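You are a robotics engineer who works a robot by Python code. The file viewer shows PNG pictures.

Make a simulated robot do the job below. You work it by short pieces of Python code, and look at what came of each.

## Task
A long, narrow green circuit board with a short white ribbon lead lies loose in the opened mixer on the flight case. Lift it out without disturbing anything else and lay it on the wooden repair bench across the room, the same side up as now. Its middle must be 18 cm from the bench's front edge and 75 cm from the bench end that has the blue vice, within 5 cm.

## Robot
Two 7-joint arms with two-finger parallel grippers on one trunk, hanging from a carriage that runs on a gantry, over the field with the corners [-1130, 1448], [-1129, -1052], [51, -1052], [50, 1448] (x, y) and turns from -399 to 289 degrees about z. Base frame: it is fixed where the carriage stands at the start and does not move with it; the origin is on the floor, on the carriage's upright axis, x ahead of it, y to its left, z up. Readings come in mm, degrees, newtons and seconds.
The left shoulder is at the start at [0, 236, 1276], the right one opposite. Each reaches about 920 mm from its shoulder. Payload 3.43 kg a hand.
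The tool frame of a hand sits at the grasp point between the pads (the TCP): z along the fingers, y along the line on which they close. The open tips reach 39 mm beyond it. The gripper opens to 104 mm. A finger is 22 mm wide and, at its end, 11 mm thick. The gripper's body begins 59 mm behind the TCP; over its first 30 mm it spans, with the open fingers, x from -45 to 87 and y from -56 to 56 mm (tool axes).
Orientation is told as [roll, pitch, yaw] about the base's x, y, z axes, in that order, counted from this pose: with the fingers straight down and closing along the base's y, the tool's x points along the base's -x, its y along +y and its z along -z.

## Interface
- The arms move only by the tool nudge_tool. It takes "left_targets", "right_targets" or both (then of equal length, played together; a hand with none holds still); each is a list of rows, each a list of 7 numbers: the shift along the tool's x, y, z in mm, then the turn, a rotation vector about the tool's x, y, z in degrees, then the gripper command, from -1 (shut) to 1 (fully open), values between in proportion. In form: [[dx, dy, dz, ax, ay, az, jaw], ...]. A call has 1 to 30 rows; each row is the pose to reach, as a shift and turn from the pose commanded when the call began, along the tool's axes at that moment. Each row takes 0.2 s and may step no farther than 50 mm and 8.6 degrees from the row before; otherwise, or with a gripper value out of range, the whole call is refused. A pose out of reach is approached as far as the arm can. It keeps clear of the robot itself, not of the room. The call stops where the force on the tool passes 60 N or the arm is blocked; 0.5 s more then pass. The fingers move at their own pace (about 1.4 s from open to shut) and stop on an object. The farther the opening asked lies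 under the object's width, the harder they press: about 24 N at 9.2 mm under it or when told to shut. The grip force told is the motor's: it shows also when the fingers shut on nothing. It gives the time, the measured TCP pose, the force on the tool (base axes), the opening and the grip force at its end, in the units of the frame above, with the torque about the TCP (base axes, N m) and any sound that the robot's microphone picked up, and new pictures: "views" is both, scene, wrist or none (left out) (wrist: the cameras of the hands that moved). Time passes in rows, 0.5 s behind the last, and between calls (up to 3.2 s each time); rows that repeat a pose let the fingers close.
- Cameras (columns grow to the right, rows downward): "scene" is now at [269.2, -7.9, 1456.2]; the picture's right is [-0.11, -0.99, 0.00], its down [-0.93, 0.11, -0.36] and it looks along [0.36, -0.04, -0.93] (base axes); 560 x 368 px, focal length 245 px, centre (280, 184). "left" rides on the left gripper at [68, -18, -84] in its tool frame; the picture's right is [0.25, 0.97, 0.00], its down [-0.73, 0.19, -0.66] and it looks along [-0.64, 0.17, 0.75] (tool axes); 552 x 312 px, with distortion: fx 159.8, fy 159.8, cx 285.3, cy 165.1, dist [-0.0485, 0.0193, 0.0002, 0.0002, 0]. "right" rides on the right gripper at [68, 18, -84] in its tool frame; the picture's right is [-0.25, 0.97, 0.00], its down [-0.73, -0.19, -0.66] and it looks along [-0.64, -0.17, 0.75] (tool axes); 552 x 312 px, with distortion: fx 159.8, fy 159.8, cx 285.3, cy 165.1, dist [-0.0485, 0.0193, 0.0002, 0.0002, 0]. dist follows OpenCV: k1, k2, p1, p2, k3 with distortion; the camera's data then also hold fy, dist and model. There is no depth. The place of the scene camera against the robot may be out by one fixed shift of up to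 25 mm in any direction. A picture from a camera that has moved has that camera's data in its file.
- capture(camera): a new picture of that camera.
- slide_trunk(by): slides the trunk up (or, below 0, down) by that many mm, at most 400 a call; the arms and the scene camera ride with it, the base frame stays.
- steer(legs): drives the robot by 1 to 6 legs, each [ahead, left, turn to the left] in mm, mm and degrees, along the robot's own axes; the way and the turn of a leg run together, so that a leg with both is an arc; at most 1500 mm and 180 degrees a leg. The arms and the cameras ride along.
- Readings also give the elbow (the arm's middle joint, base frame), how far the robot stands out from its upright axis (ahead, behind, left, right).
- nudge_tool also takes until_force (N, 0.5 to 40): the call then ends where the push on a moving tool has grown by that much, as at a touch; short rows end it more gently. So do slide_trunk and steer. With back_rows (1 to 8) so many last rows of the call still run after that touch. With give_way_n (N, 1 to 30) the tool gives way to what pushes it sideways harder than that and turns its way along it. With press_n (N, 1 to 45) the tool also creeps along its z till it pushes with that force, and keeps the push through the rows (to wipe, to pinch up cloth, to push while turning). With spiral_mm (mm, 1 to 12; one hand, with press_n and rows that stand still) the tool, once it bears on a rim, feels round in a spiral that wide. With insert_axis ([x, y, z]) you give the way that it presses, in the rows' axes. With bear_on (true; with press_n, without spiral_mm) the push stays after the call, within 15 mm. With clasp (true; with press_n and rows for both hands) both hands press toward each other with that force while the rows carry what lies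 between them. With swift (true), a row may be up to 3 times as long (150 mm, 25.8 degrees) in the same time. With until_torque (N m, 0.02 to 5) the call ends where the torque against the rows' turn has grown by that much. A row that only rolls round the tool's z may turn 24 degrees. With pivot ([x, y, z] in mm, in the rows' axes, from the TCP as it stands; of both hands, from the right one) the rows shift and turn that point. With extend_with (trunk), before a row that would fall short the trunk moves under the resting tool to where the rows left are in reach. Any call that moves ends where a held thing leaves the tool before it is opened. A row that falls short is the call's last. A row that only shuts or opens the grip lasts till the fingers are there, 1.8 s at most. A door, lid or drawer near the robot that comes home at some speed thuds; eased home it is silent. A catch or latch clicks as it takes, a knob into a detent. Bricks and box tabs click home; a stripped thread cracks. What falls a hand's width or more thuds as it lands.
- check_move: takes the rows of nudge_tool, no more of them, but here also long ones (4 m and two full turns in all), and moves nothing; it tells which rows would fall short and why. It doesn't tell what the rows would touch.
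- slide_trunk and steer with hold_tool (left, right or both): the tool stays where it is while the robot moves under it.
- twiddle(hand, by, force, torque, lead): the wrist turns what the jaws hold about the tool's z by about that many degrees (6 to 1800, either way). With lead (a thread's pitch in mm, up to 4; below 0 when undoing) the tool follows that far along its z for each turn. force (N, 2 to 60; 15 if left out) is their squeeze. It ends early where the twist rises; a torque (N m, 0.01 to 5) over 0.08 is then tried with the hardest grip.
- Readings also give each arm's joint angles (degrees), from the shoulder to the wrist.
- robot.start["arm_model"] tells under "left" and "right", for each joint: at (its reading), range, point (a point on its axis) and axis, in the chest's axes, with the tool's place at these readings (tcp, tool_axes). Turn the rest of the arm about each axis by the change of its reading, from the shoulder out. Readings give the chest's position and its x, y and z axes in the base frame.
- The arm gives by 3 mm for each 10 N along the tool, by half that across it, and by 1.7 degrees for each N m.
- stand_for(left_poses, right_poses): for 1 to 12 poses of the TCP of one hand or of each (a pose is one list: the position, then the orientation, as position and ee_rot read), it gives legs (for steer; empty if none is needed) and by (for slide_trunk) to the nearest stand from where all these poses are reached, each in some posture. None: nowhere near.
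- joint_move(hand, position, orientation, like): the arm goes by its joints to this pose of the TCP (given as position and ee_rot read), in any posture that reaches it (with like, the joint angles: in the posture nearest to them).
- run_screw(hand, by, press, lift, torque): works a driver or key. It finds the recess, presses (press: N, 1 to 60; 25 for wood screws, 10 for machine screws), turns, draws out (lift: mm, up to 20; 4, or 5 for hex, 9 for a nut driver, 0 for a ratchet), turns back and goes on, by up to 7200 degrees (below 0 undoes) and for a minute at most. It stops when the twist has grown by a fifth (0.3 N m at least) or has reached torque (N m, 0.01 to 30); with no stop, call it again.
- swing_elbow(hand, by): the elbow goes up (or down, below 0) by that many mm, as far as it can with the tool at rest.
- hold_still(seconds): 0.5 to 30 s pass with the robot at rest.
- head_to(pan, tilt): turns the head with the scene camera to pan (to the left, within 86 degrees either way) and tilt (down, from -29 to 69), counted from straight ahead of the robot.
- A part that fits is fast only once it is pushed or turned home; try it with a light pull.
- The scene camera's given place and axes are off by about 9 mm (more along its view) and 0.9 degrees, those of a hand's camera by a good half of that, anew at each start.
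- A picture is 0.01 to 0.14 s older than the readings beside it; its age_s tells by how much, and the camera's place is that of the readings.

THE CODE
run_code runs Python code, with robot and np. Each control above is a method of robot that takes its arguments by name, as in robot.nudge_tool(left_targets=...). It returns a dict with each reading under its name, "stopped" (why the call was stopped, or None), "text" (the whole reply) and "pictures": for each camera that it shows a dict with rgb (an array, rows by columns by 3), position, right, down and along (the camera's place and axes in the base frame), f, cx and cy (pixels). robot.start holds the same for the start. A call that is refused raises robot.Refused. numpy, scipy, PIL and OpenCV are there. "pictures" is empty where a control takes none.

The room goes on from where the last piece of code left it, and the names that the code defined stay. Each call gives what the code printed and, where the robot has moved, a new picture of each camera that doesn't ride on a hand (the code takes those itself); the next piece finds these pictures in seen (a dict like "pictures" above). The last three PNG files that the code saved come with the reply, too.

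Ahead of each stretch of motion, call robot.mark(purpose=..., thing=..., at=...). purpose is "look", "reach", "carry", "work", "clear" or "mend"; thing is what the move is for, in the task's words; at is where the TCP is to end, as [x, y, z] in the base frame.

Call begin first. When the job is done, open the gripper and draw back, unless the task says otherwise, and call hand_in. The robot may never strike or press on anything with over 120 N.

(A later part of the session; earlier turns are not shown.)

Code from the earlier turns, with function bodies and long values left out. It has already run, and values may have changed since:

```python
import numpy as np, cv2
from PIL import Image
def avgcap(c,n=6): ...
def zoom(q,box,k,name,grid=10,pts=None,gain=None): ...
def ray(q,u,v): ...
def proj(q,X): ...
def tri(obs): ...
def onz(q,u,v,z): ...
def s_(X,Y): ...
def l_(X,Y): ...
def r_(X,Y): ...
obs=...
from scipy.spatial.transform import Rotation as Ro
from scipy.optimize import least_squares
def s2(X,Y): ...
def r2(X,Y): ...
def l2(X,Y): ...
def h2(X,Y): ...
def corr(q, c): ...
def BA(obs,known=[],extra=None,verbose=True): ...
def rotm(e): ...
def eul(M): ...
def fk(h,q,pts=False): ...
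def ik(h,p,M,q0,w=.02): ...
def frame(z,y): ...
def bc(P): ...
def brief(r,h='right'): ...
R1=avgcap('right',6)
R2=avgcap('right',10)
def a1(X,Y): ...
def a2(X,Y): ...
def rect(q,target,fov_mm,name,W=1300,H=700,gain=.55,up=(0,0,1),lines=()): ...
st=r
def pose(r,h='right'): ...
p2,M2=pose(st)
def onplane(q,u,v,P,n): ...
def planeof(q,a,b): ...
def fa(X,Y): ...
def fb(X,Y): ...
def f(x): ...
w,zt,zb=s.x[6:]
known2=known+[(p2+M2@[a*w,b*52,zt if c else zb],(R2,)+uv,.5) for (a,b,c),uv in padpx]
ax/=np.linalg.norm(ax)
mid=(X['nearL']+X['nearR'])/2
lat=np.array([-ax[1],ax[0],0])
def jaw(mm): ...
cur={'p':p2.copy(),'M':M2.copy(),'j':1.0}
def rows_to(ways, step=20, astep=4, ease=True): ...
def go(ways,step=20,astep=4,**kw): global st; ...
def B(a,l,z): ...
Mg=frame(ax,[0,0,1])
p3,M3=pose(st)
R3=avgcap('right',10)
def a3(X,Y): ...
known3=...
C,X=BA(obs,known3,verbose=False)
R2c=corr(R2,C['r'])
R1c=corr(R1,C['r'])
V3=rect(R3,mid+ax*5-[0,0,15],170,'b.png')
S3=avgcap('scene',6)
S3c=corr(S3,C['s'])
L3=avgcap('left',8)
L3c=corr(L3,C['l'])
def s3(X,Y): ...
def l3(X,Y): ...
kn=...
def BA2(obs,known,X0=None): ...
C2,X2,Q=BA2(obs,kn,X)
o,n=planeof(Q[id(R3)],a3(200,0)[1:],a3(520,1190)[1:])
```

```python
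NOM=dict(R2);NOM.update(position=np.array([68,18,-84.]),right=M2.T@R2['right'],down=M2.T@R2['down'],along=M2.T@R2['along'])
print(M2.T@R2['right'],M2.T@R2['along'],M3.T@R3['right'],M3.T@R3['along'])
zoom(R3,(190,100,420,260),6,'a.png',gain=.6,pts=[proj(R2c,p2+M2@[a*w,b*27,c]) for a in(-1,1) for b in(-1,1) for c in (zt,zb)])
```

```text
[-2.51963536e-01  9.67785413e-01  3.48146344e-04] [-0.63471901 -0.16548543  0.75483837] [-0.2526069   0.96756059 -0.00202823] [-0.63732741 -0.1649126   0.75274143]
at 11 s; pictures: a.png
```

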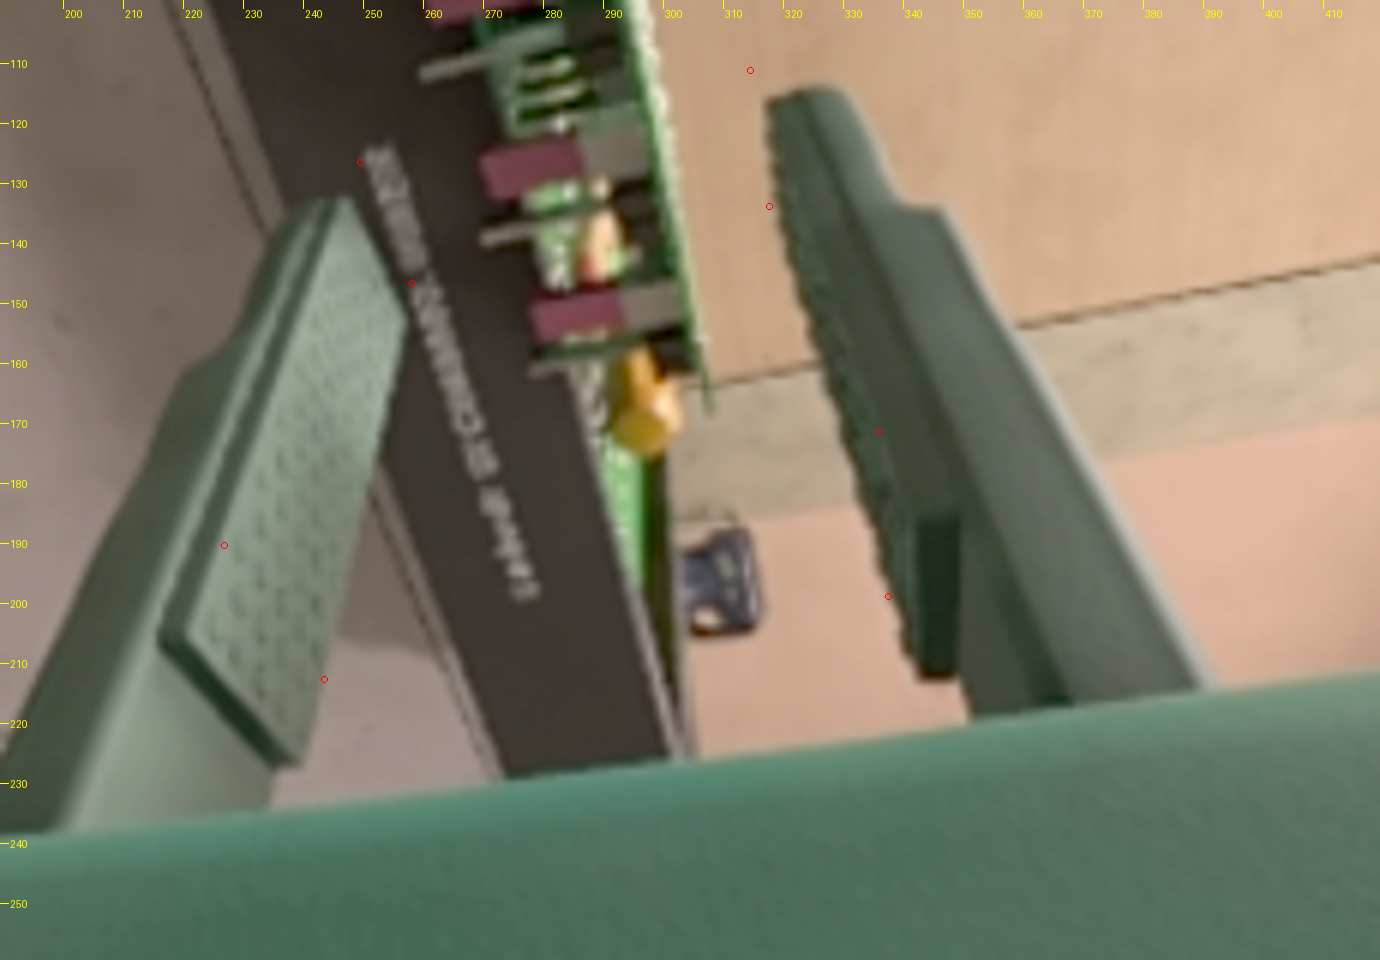

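```python
def z3(X,Y): return (190+X/6-.5,100+Y/6-.5)
pp=[((1,1,1),a3(683,607)[1:]),((1,-1,1),a3(193,718)[1:]),((-1,-1,1),a3(266,862)[1:]),((1,-1,0),z3(184,636)),((-1,-1,0),z3(302,765)),((1,1,0),z3(916,520)),((-1,1,0),z3(917,680))]
def fitpad(pp,half):
    f=lambda x: np.concatenate([proj(R2c,p2+M2@[a*w,b*(half+x[1]),x[0]+(zt if c else zb)])-uv for (a,b,c),uv in pp])
    s=least_squares(f,[0.,0]);print(s.x,s.fun.round(1));return s.x[0]
dz3=fitpad(pp,27)
kn=known2[2:]+[(p3+M3@[a*w,b*27,dz3+(zt if c else zb)],(R3,)+tuple(uv),.5) for (a,b,c),uv in pp]+[(p3+M3@[10.5,35,38.5+dz3],s3(553,438),.6),(p3+M3@[-10.5,35,38.5+dz3],s3(628,408),.6),
 (p3+M3@[w,-27,zt+dz3],l3(400,134),.6),(p3+M3@[-w,-27,zt+dz3],l3(262,127),1.0)]
C2,X2,Q=BA2(obs,kn,X);print(C2)
for k in ['nearL','nearR','farL','farR','dot1','mixNL','mixNR','star','lev1','lev2','lev3','but1','but2','endplug']: print(k,X2[k].round(1),bc(X2[k]),[(proj(Q[id(q)],X2[k])-[u,v]).round(1).tolist() for q,u,v in obs[k]])
print([(proj(Q[id(q)],P)-[u,v]).round(1).tolist() for P,(q,u,v),s in kn])
o,n=planeof(Q[id(R3)],a3(200,0)[1:],a3(520,1190)[1:])
for p in [(70,0),(235,340)]:
    _,u,v=a1(*p);P=onplane(Q[id(R1)],u,v,o,n);print('wall',P.round(1),bc(P))
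```

```text
[-8.87145003  0.39332852] [-0.2 -0.4  0.2 -0.1 -0.9 -0.1  0.8 -0.2  0.1 -0.   0.1 -0.1  0.4  0.5]
[[ 0.1  0.2 -0.  -0.1  0.   0. ]
 [-0.5  0.3  0.3 -0.   0.   0.1]
 [ 0.9 -0.   0.7 -0.   0.1 -0.1]
 [-0.3  0.  -0.4  0.  -0.   0. ]
 [-0.1 -0.   0.   0.  -0.  -0. ]
 [ 0.3  0.5  0.3 -0.   0.  -0. ]
 [-0.5  0.7  0.2 -0.1 -0.  -0. ]
 [-0.2 -0.2 -0.   0.1  0.   0. ]
 [-0.1 -0.1  0.1  0.  -0.   0. ]]
{'s': array([ -0.07660281,   0.50539852,   1.60432567,  -0.27008126,
         0.24013965,   0.3406452 ,  -4.97196224, -19.54518264,
         1.49752229]), 'l': array([-0.92067939,  6.36712989,  4.01980386, -0.31748101,  0.30380355,
        0.34310964]), 'r': array([-1.1017168 ,  3.13438138,  4.24548202,  0.33378503,  0.42636561,
       -0.47633568])}
nearL [560.2 -71.7 628.5] [ -3.7  58.6 628.5] [[0.1, -0.3], [-0.5, -0.3], [0.1, 0.1], [-0.6, 0.0], [0.1, -0.2], [0.1, 0.6]]
nearR [ 585.5 -182.9  628.3] [ -2.  -55.4 628.3] [[-0.6, -0.2], [0.2, -0.4], [-0.1, 0.4], [-0.2, -0.0], [0.3, 0.3], [-0.2, -0.3]]
farL [861.3  -6.5 630.4] [304.4  60.  630.4] [[0.5, -0.2], [-0.5, -0.2], [0.0, -0.6]]
farR [ 883.1 -118.3  631.5] [302.6 -53.9 631.5] [[0.2, -0.0], [0.4, 0.1], [-0.2, 0.1]]
dot1 [ 600.5 -119.5  629.6] [ 25.9   3.5 629.6] [[-0.1, -0.2], [0.0, -0.4], [0.2, -0.1], [0.1, 0.0], [0.2, -0.2], [0.1, 0.0]]
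mixNL [608.6 153.8 602.2] [ 90.5 269.2 602.2] [[-0.4, 0.2], [-0.3, 0.4], [-0.1, -0.4]]
mixNR [ 595.1 -308.8  601.4] [ -18.6 -180.6  601.4] [[0.1, 0.1], [0.0, 0.0], [0.0, 0.0], [-0.0, -0.1]]
star [ 861.3 -151.9  587.9] [274.3 -82.3 587.9] [[0.2, -0.1], [0.1, -0.1]]
lev1 [572.2 -84.3 596.1] [  5.4  43.8 596.1] [[0.5, 0.0], [-0.3, 0.2], [0.1, -0.3], [0.1, -0.5]]
lev2 [ 576.5 -112.7  596.6] [  3.8  15.1 596.6] [[-0.0, -0.1], [0.0, 0.0], [0.0, 0.0]]
lev3 [ 582.5 -140.9  597.3] [  3.8 -13.7 597.3] [[-0.0, -0.0], [-0.5, 0.1], [0.4, -0.1]]
but1 [ 575.8 -102.5  600.3] [  5.2  25.3 600.3] [[0.0, 0.0], [0.3, 0.2], [-0.2, -0.1]]
but2 [ 580.5 -130.8  601. ] [  4.   -3.4 601. ] [[0.0, 0.0], [-0.0, -0.0], [0.0, -0.0]]
endplug [606.1 -52.4 632.2] [ 45.2  68.  632.2] [[0.1, 0.2], [-0.0, -0.2]]
[[0.1, -0.6], [-0.1, 0.2], [-0.2, 0.3], [0.3, 0.2], [0.0, 0.2], [-0.5, -0.6], [0.1, -0.3], [0.3, -0.2], [-0.8, -0.6], [0.3, -0.4], [-0.8, -0.3], [0.8, -0.1], [0.2, 0.3], [-0.4, 0.0], [-0.1, 0.8], [0.1, 0.7], [-0.2, 0.3], [-0.2, -0.0], [0.0, -0.1]]
wall [604.9 -16.3 601.5] [ 51.5 103.5 601.5]
wall [603.9 -65.2 601.3] [ 40.5  55.9 601.3]
at 11 s; pictures: none, as the robot has not moved
```

```python
C=C2;X=X2
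robot.mark(purpose="reach",thing="long green circuit board",at=B(-9.5,.7,615).tolist())
go([(B(-32,.7,614.5),Mg,jaw(44)),(B(-9.5,.7,614.8),Mg,jaw(44))],step=6,until_force=4)
p4,M4=pose(st);print(bc(p4))
R4=avgcap('right',8);R4['cam']='r'
L4=avgcap('left',8);L4['cam']='l'
zoom(R4,(220,50,380,230),6,'a.png',gain=.6,pts=[proj(R2c,p2+M2@[a*w,b*22,c-10.7]) for a in(-1,1) for b in(-1,1) for c in (zt,zb)])
V4=rect(R4,mid+ax*5-[0,0,15],150,'b.png')
zoom(L4,(0,100,110,200),10,'c.png',gain=.6)
```

```text
t 12.9 stopped None
  right_position [565.8, -130.4, 612.3]
  right_ee_rot [90.1, -0.2, -78.6]
  right_wrist_force [-0.1, 0.1, -0.5]
  right_ft_torque [0.03, 0.02, 0.01]
  right_opening 43.9
  right_grasp_force 0.1
  right_joint angles [-10.0, -2.8, 15.1, 45.5, -12.3, 37.5, 82.4]
  left_position [447.5, 165.0, 705.9]
  robot x, y, heading [-0.4, -2.2, -0.1]
  chest position [0.9, 1.0, 1156.2]
["right joints allow a turn about the tool's z of: [90.0, -250.0]"]
[-10.3   0.  612.3]
at 13 s; pictures: scene, a.png, b.png, c.png
```

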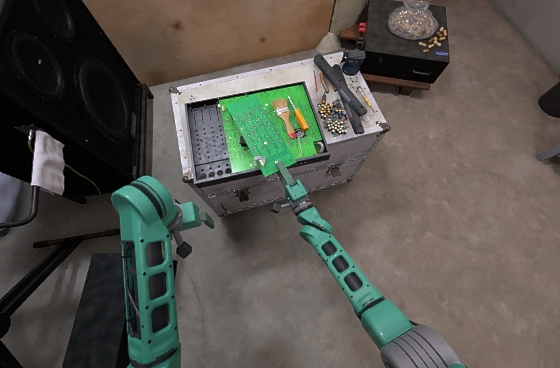

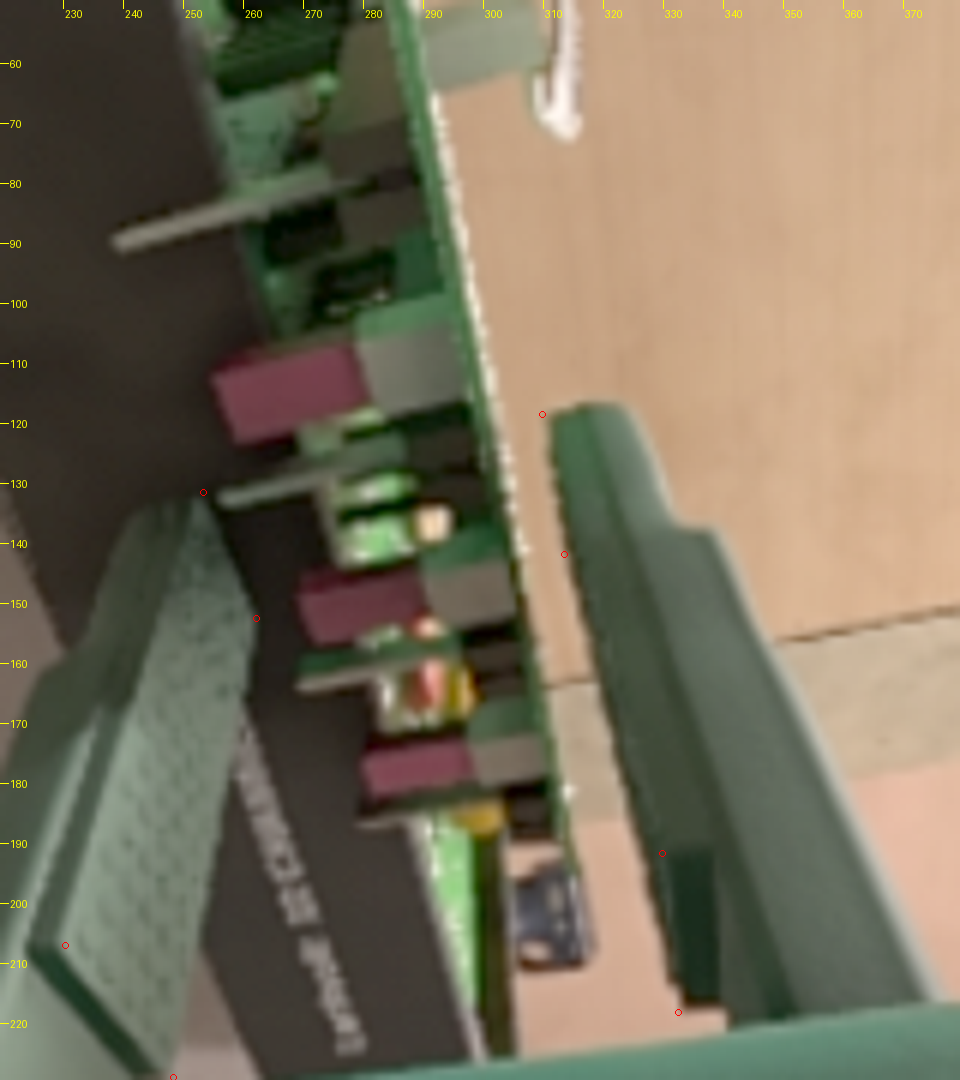

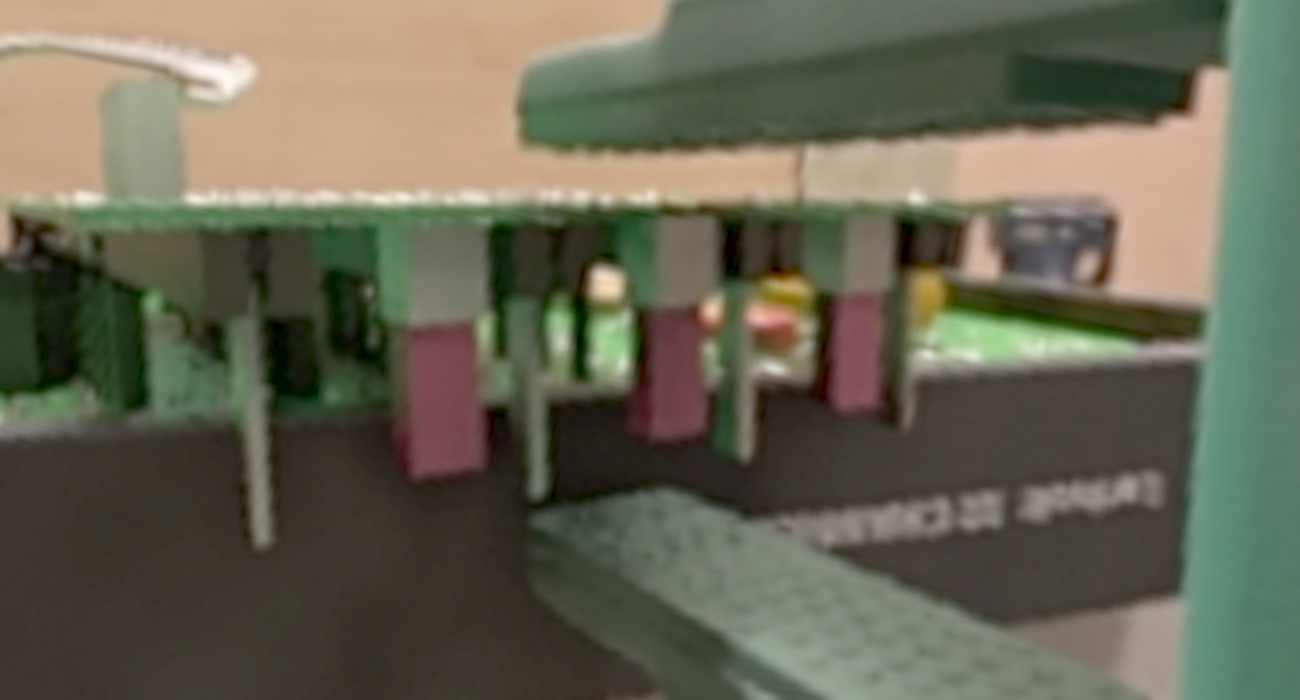

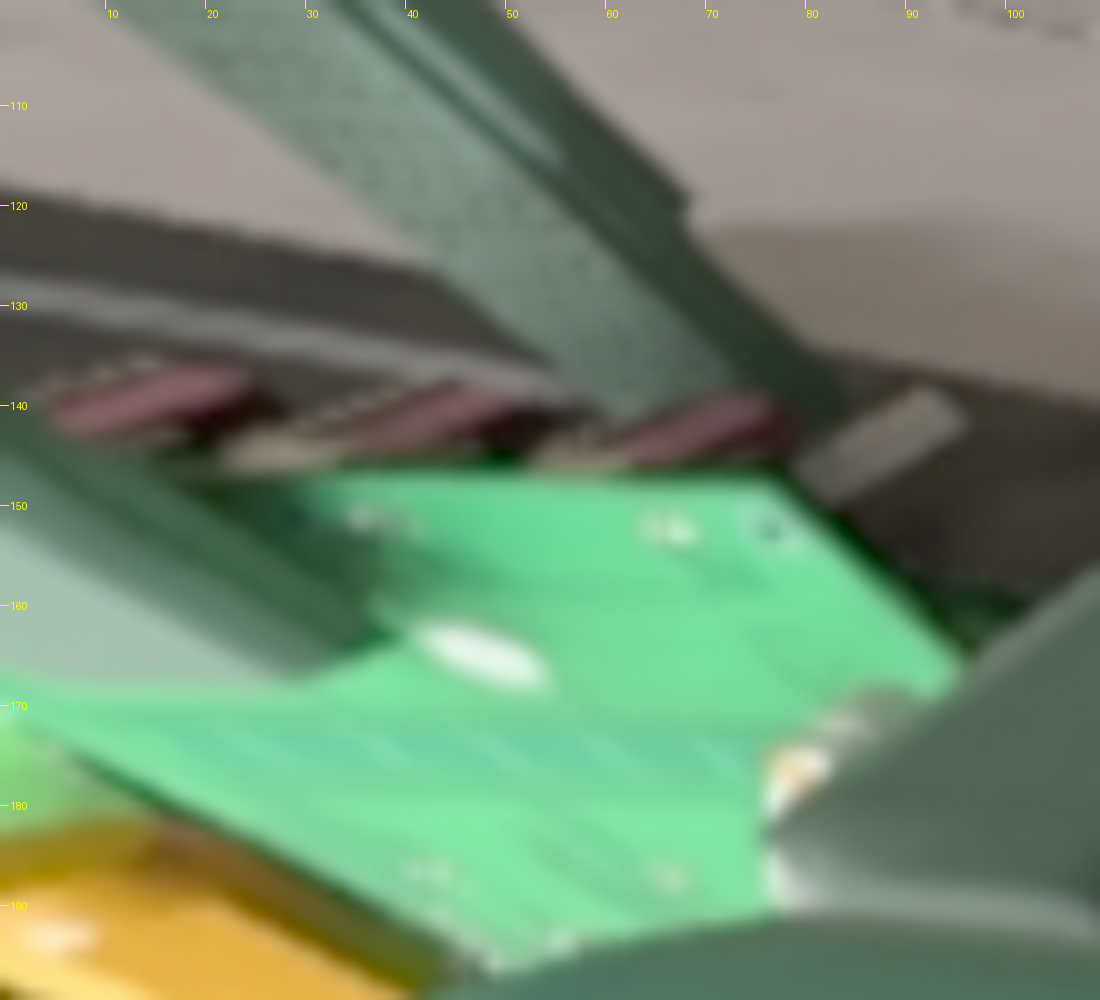

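```python
q2=Q[id(R2)]
TC=dict(q2);TC.update(position=M2.T@(q2['position']-p2),right=M2.T@q2['right'],down=M2.T@q2['down'],along=M2.T@q2['along'])
def a4(X,Y): return (220+X/6-.5,50+Y/6-.5)
pt={'lev1':a4(111,242),'lev2':a4(217,499),'lev3':a4(297,679),'but1':a4(222,404),'but2':a4(303,612),'nearR':a4(577,882)}
def f(x):
    Mx=Mg@Ro.from_rotvec(np.radians(x[3:])).as_matrix()
    return np.concatenate([(proj(TC,Mx.T@(X[k]-x[:3]))-uv)/.5 for k,uv in pt.items()]+[x[3:]/.3])
s=least_squares(f,np.r_[p4,0,0,0]);print(bc(s.x[:3]),s.x[3:],s.fun.round(1))
for k in pt: print(k,(Mg.T@(X[k]-s.x[:3])).round(1))
print('edge',onplane(TC,*a4(521,560),np.array([0,0,7.5]),np.array([0,0,1.])),onplane(TC,*a4(315,648),np.array([-8.,0,0]),np.array([1.,0,0])))
```

```text
[-1.11e+01 -1.00e-01  6.13e+02] [ 0.14938944  0.13538321 -0.0381889 ] [ 0.6 -0.8  0.1 -0.3  0.8  1.6 -1.1 -0.2 -0.1  1.6 -0.4 -1.9  0.5  0.5
 -0.1]
lev1 [ 43.8 -16.9  16.5]
lev2 [ 15.2 -16.5  14.9]
lev3 [-13.6 -15.8  14.9]
but1 [ 25.4 -12.7  16.3]
but2 [ -3.4 -12.1  15.1]
nearR [-55.3  15.2   9.1]
edge [ 3.42869144 16.03839995  7.5       ] [ -8.         -11.77761836  14.43301558]
at 13 s; pictures: none, as the robot has not moved
```

```python
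st=robot.nudge_tool(right_targets=[[.8,2.6,1,0,0,0,jaw(37)],[.8,2.6,2,0,0,0,jaw(31)],[.8,2.6,2.5,0,0,0,jaw(27)],[.8,2.6,2.5,0,0,0,jaw(23)]])
brief(st)
R5=avgcap('right',6);R5['cam']='r'
V5=rect(R5,mid+ax*5-[0,0,15],150,'b.png')
zoom(R5,(220,10,380,230),5,'a.png',gain=.6)
```

```text
t 14.4 stopped None
  right_position [568.7, -129.1, 616.9]
  right_ee_rot [90.3, -0.1, -78.5]
  right_wrist_force [-2.4, -0.6, 2.7]
  right_ft_torque [0.04, -0.02, 0.01]
  right_opening 24.8
  right_grasp_force 3.3
  right_joint angles [-10.2, -2.8, 15.4, 45.8, -11.8, 37.0, 82.3]
  left_position [446.9, 165.2, 705.1]
  robot x, y, heading [-0.4, -2.2, -0.1]
  chest position [0.7, 1.0, 1156.3]
["right joints allow a turn about the tool's z of: [90.0, -250.0]", 'heard: click']
at 14 s; pictures: scene, b.png, a.png
```

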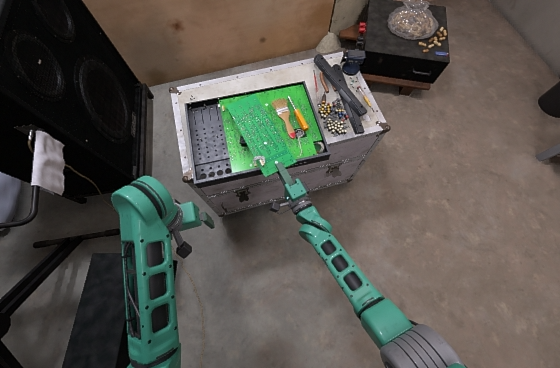

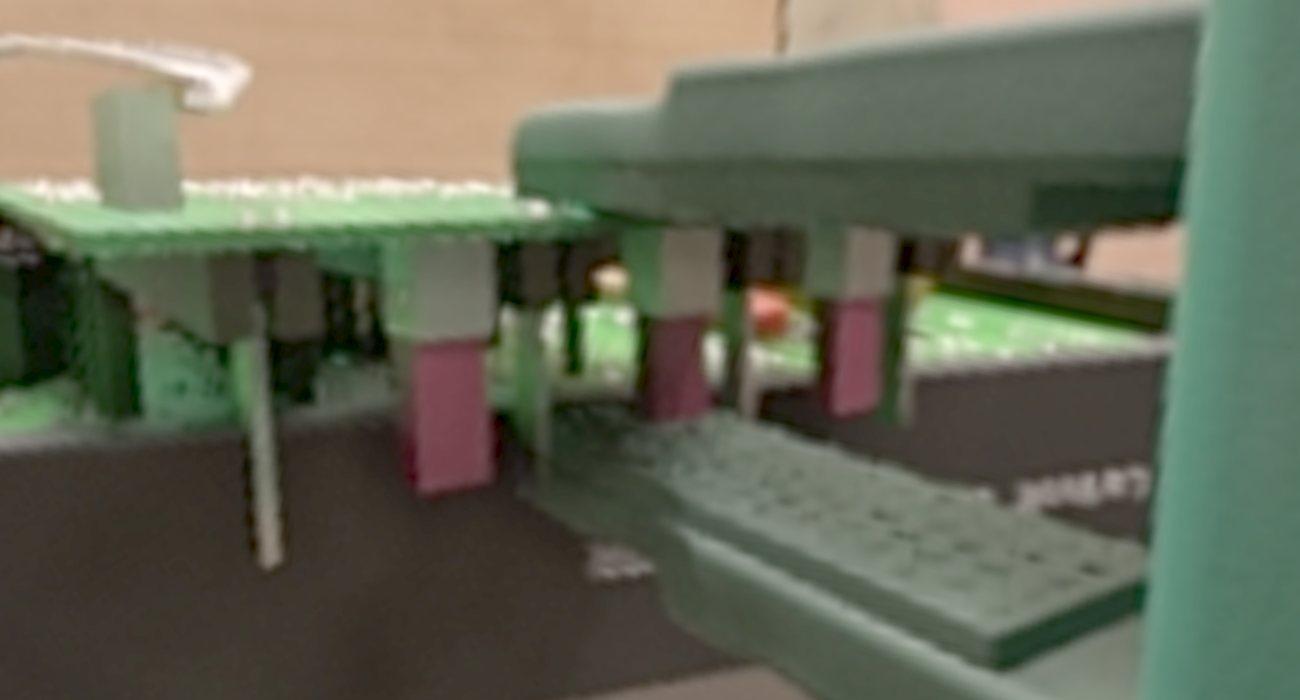

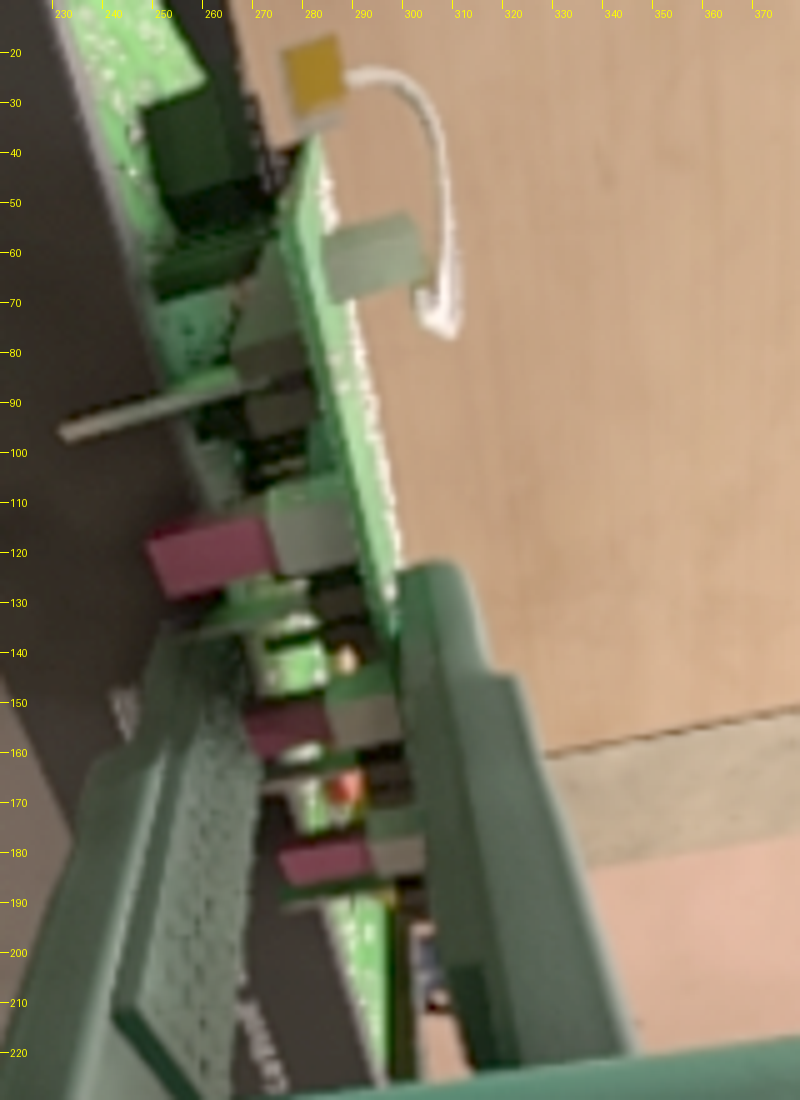

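```python
L5=avgcap('left',8);L5['cam']='l'
robot.mark(purpose="mend",thing="red button on the circuit board",at=B(-9,.7,615).tolist())
st=robot.nudge_tool(right_targets=[[0,0,0,0,0,0,jaw(30)],[0,0,-1,0,0,0,jaw(37)],[0,0,-1.5,0,0,0,jaw(44)],[0,0,-1.5,0,0,0,jaw(44)]])
brief(st)
R6=avgcap('right',8);R6['cam']='r'
L6=avgcap('left',8);L6['cam']='l'
V6=rect(R6,mid+ax*5-[0,0,15],150,'b.png')
ims=[]
for q in (L4,L5,L6):
    zoom(q,(0,125,110,160),10,'t.png',gain=.6);ims.append(np.array(Image.open('t.png')))
Image.fromarray(np.vstack(ims)).save('c.png')
```

```text
t 16.0 stopped None
  right_position [567.4, -128.9, 615.6]
  right_ee_rot [90.3, -0.1, -78.5]
  right_wrist_force [0.8, -0.5, -0.9]
  right_ft_torque [0.03, 0.0, 0.0]
  right_opening 44.0
  right_grasp_force 0.1
  right_joint angles [-10.3, -2.9, 15.3, 45.8, -11.7, 37.1, 82.2]
  left_position [447.2, 165.2, 705.2]
  robot x, y, heading [-0.4, -2.2, -0.1]
  chest position [1.0, 1.0, 1156.2]
["right joints allow a turn about the tool's z of: [90.0, -250.0]"]
at 16 s; pictures: scene, b.png, t.png, c.png
```

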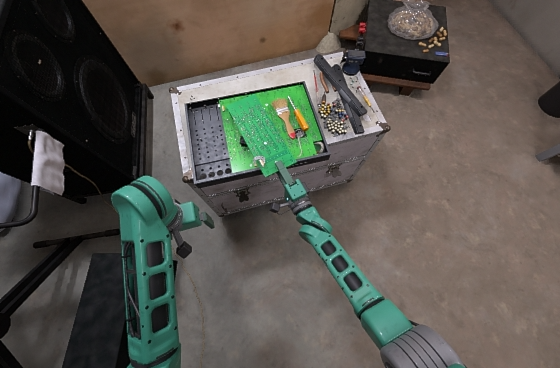

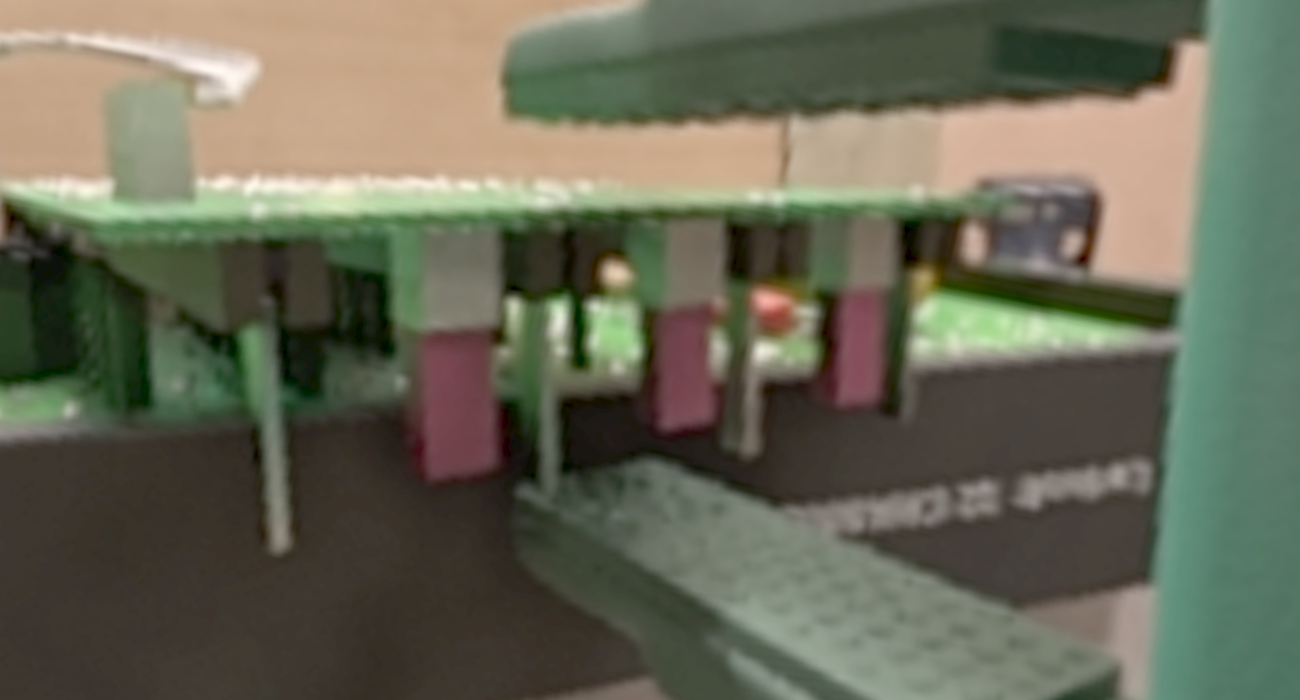

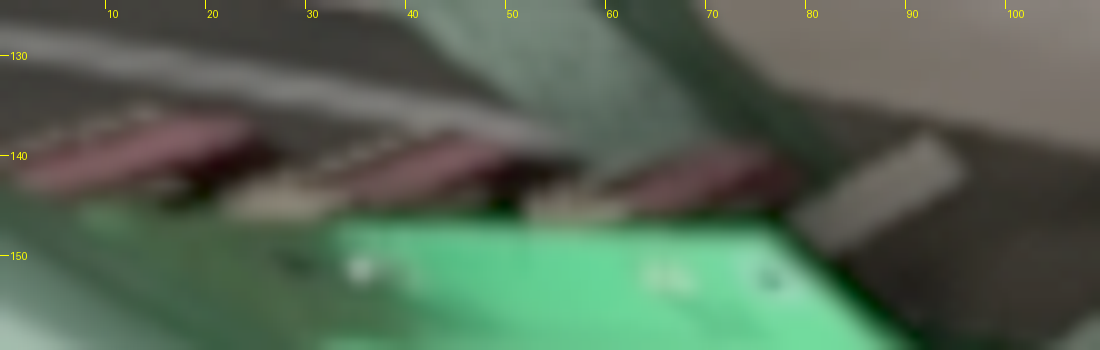

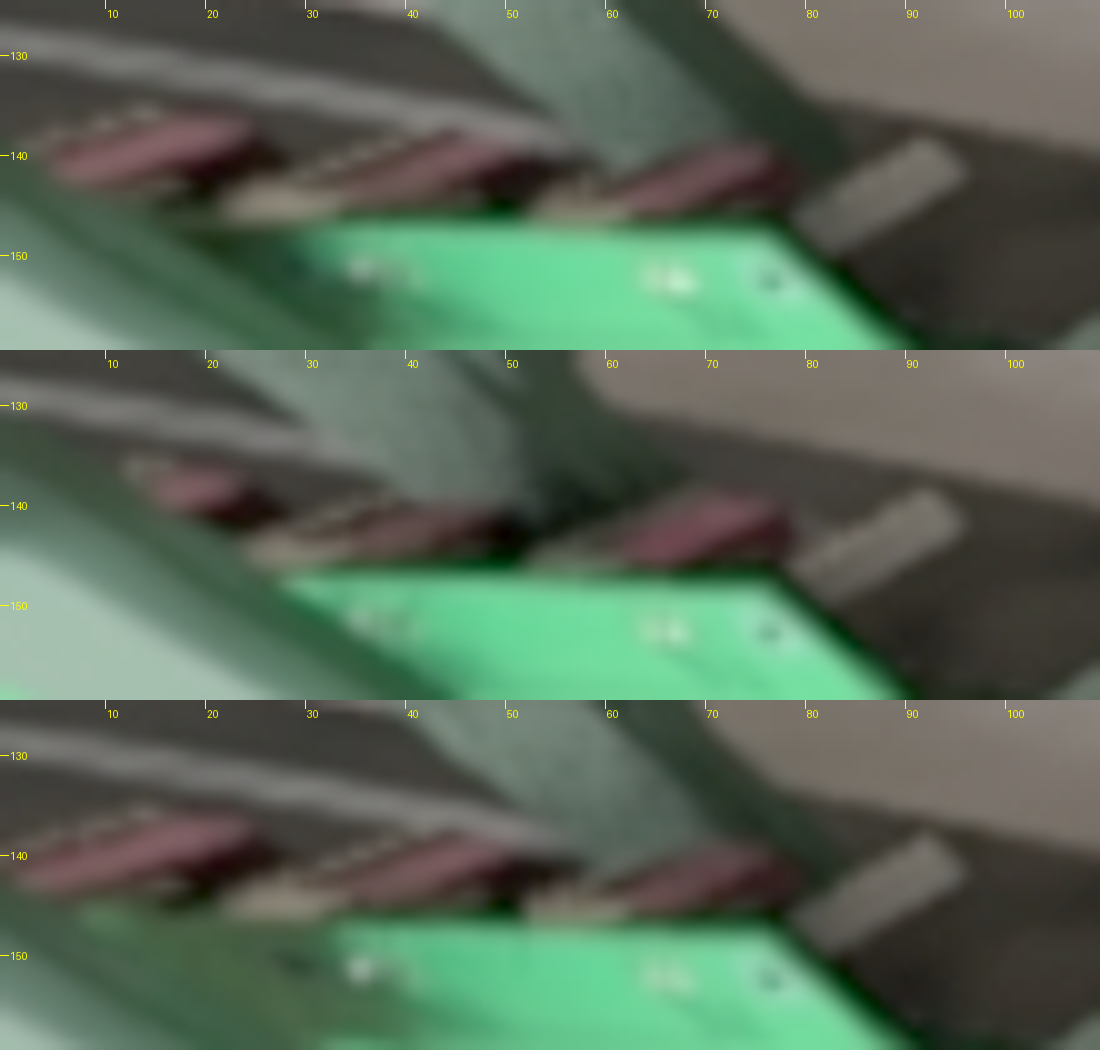

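```python
ax=(X['farL']+X['farR']-X['nearL']-X['nearR']);ax[2]=0;ax/=np.linalg.norm(ax);print(np.degrees(np.arctan2(ax[1],ax[0])))
mid=(X['nearL']+X['nearR'])/2;lat=np.array([-ax[1],ax[0],0])
def handcam(q,p,M):
    z=dict(q);z.update(position=p+M@TC['position'],right=M@TC['right'],down=M@TC['down'],along=M@TC['along']);return z
P4=s.x[:3].copy();MM4=Mg@Ro.from_rotvec(np.radians(s.x[3:])).as_matrix()
R4c=handcam(R4,P4,MM4)
def box(a,l,z):
    import itertools
    V=[B(a[i],l[j],z[k]) for i in(0,1) for j in(0,1) for k in(0,1)]
    return [(V[i],V[j]) for i in range(8) for j in range(i) if bin(i^j).count('1')==1]
C['0']=np.zeros(6);R4c['cam']='0'
V4=rect(R4c,B(5,0,615),140,'a.png',gain=.45)
for k in ['lev1','lev2','lev3','but1','but2','plug','endplug','mixNR','mixNL']: print(k,bc(X[k]))
V4b=rect(R4c,B(5,-40,615),70,'b.png',gain=.45,H=900)
```

```text
12.233880151733254
lev1 [  8.5  42.1 596.1]
lev2 [  6.6  13.5 596.6]
lev3 [  6.5 -15.3 597.3]
but1 [  8.1  23.6 600.3]
but2 [  6.8  -5.1 601. ]
plug [ 37.3  45.4 643.9]
endplug [ 48.4  66.1 632.2]
mixNR [ -16.6 -182.1  601.4]
mixNL [ 94.5 267.1 602.2]
at 16 s; pictures: a.png, b.png
```

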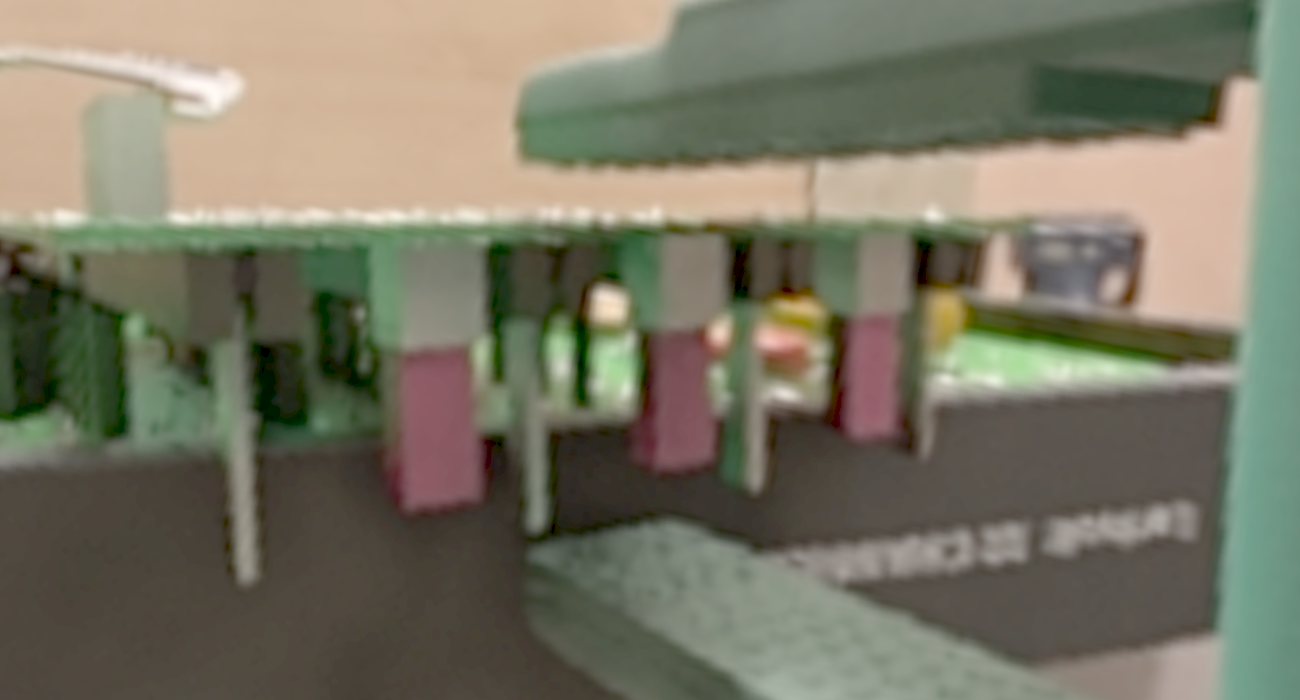

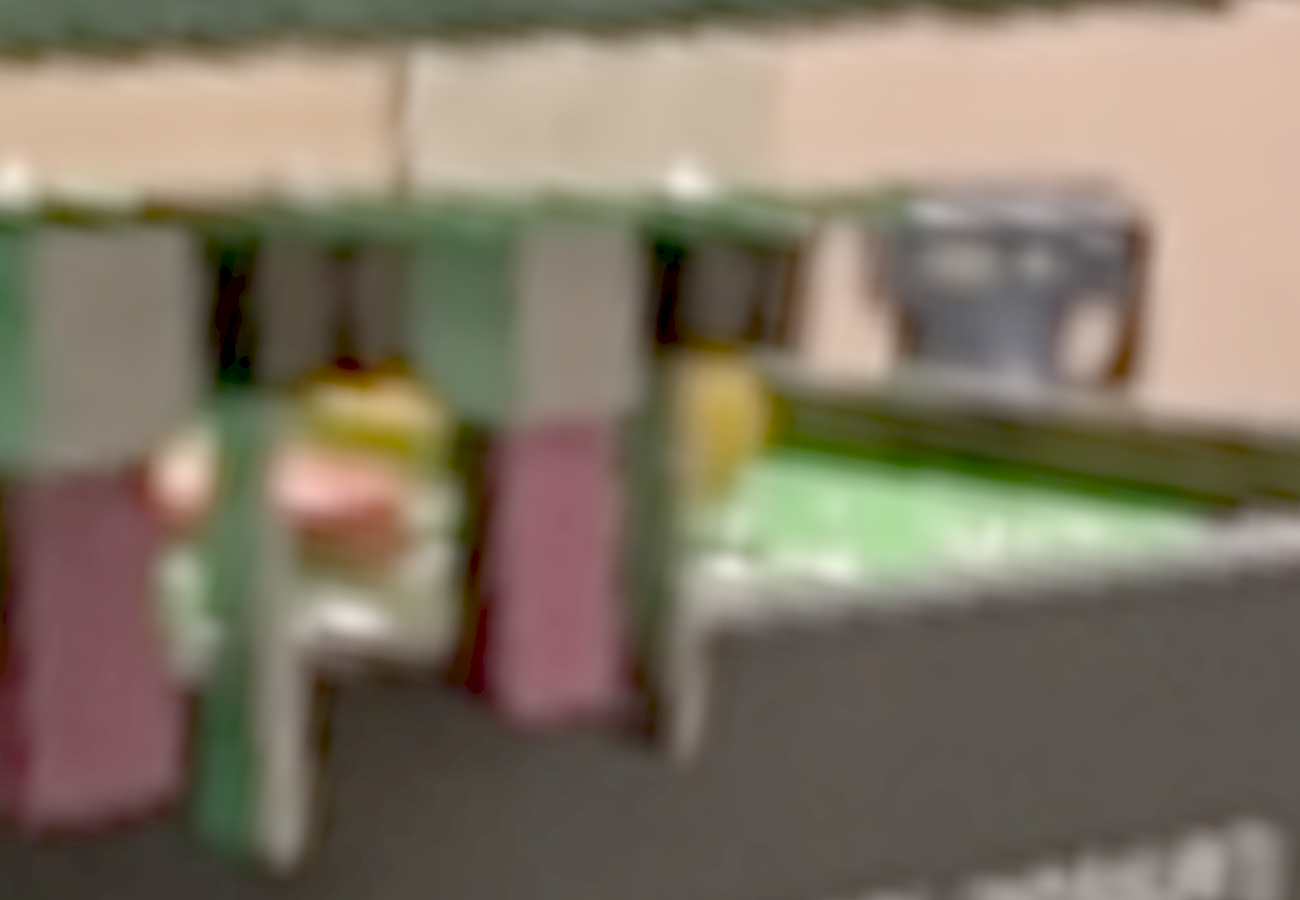

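```python
def ona(V,p,a): return bc(onplane(V,*p,B(a,0,0),ax))
def onl(V,p,l): return bc(onplane(V,*p,B(0,l,0),lat))
print('slot1',onl(V4,(243,280),42.3),'slot2',onl(V4,(557,270),13.7),'slot3',onl(V4,(783,260),-15),'slot4',onl(V4b,(765,290),-43.5))
for a in (1,2):
    print([ona(V4,p,a) for p in [(187,343),(308,339),(187,252),(187,236),(518,318),(595,314)]])
    print([ona(V4b,p,a) for p in [(720,348),(803,345),(800,222),(800,198),(905,205)]])
print('side',onl(V4,(88,290),47.5))
print('lever3',onl(V4,(722,480),-14.5),onl(V4,(750,492),-14.5),'lever4',onl(V4b,(620,735),-43),onl(V4b,(672,765),-43))
n=np.cross(X['mixNL']-X['mixNR'],[0,0,1]);n/=np.linalg.norm(n)
for p in [(400,662),(750,628),(1200,568)]: print('rim',bc(onplane(V4b,*p,X['mixNR']+[1,0,0],n)))
```

```text
slot1 [  1.2  42.3 624.2] slot2 [2.000e-01 1.370e+01 6.242e+02] slot3 [  1.  -15.  624.5] slot4 [-1.000e-01 -4.350e+01  6.236e+02]
[array([  1. ,  46.9, 619.3]), array([  1. ,  37.3, 619. ]), array([  1. ,  46.5, 626.6]), array([  1. ,  46.4, 627.8]), array([  1. ,  17.5, 619.7]), array([  1. ,   9.1, 619.7])]
[array([  1. , -41.2, 620.6]), array([  1. , -48. , 620.5]), array([  1. , -47.7, 627.2]), array([  1. , -47.7, 628.5]), array([  1. , -56.9, 628. ])]
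[array([  2. ,  46.7, 619.2]), array([  2. ,  37. , 618.9]), array([  2. ,  46.3, 626.5]), array([  2. ,  46.3, 627.8]), array([  2. ,  17. , 619.6]), array([  2. ,   8.5, 619.6])]
[array([  2. , -42.3, 620.5]), array([  2. , -49.2, 620.4]), array([  2. , -48.9, 627.2]), array([  2. , -48.8, 628.5]), array([  2. , -58.2, 628. ])]
side [ 72.3  47.5 619.2]
lever3 [ 11.3 -14.5 597.3] [  5.8 -14.5 597. ] lever4 [ 10.2 -43.  598.1] [  6.1 -43.  597. ]
rim [ 20.6 -35.7 602. ]
rim [ 14.8 -59.4 601.6]
rim [  5.5 -96.9 602.3]
at 16 s; pictures: none, as the robot has not moved
```

```python
th=np.radians(20);dg=ax*np.cos(th)+lat*np.sin(th);Mc=frame(dg,[0,0,1])
G=B(24.5,-54.5,625)
p6,M6=pose(st);cur.update(p=p6,M=M6,j=jaw(44));print(bc(p6))
robot.mark(purpose="mend",thing="long green circuit board",at=G.tolist())
go([(B(-24,-1,615.5),M6,jaw(44)),(B(-40,-2,616),M6,jaw(44)),(B(-44,-38,621),frame(ax+dg,[0,0,1]),jaw(28)),(G-60*dg,Mc,jaw(16))],step=17,astep=4)
p7,M7=pose(st);print(bc(p7),bc(G-60*dg))
R7=avgcap('right',10);R7['cam']='r'
R7c=handcam(R7,p7,M7);R7c['cam']='0'
V7=rect(R7c,B(5,-35,615),140,'a.png',gain=.5,lines=box((1,72),(-48,-39),(620,627))+[(B(6,l,597),B(6,l,620)) for l in (13.6,-15,-43.5)])
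zoom(R7,(230,20,350,190),7,'b.png',gain=.55)
```

```text
[-5.600e+00 -4.000e-01  6.156e+02]
t 18.3 stopped None
  right_position [558.1, -209.1, 625.4]
  right_ee_rot [89.9, 0.3, -57.7]
  right_wrist_force [0.3, 0.4, -0.5]
  right_ft_torque [-0.02, -0.04, -0.04]
  right_opening 16.5
  right_grasp_force 0.1
  right_joint angles [13.1, -1.2, 19.1, 40.9, -79.8, 62.0, 123.3]
  left_position [447.1, 165.2, 705.2]
  robot x, y, heading [-0.4, -2.2, -0.1]
  chest position [0.9, 1.0, 1156.2]
["right joints allow a turn about the tool's z of: [50.0, -300.0]"]
[-31.7 -76.8 625.4] [-31.9 -75.  625. ]
at 18 s; pictures: scene, a.png, b.png
```

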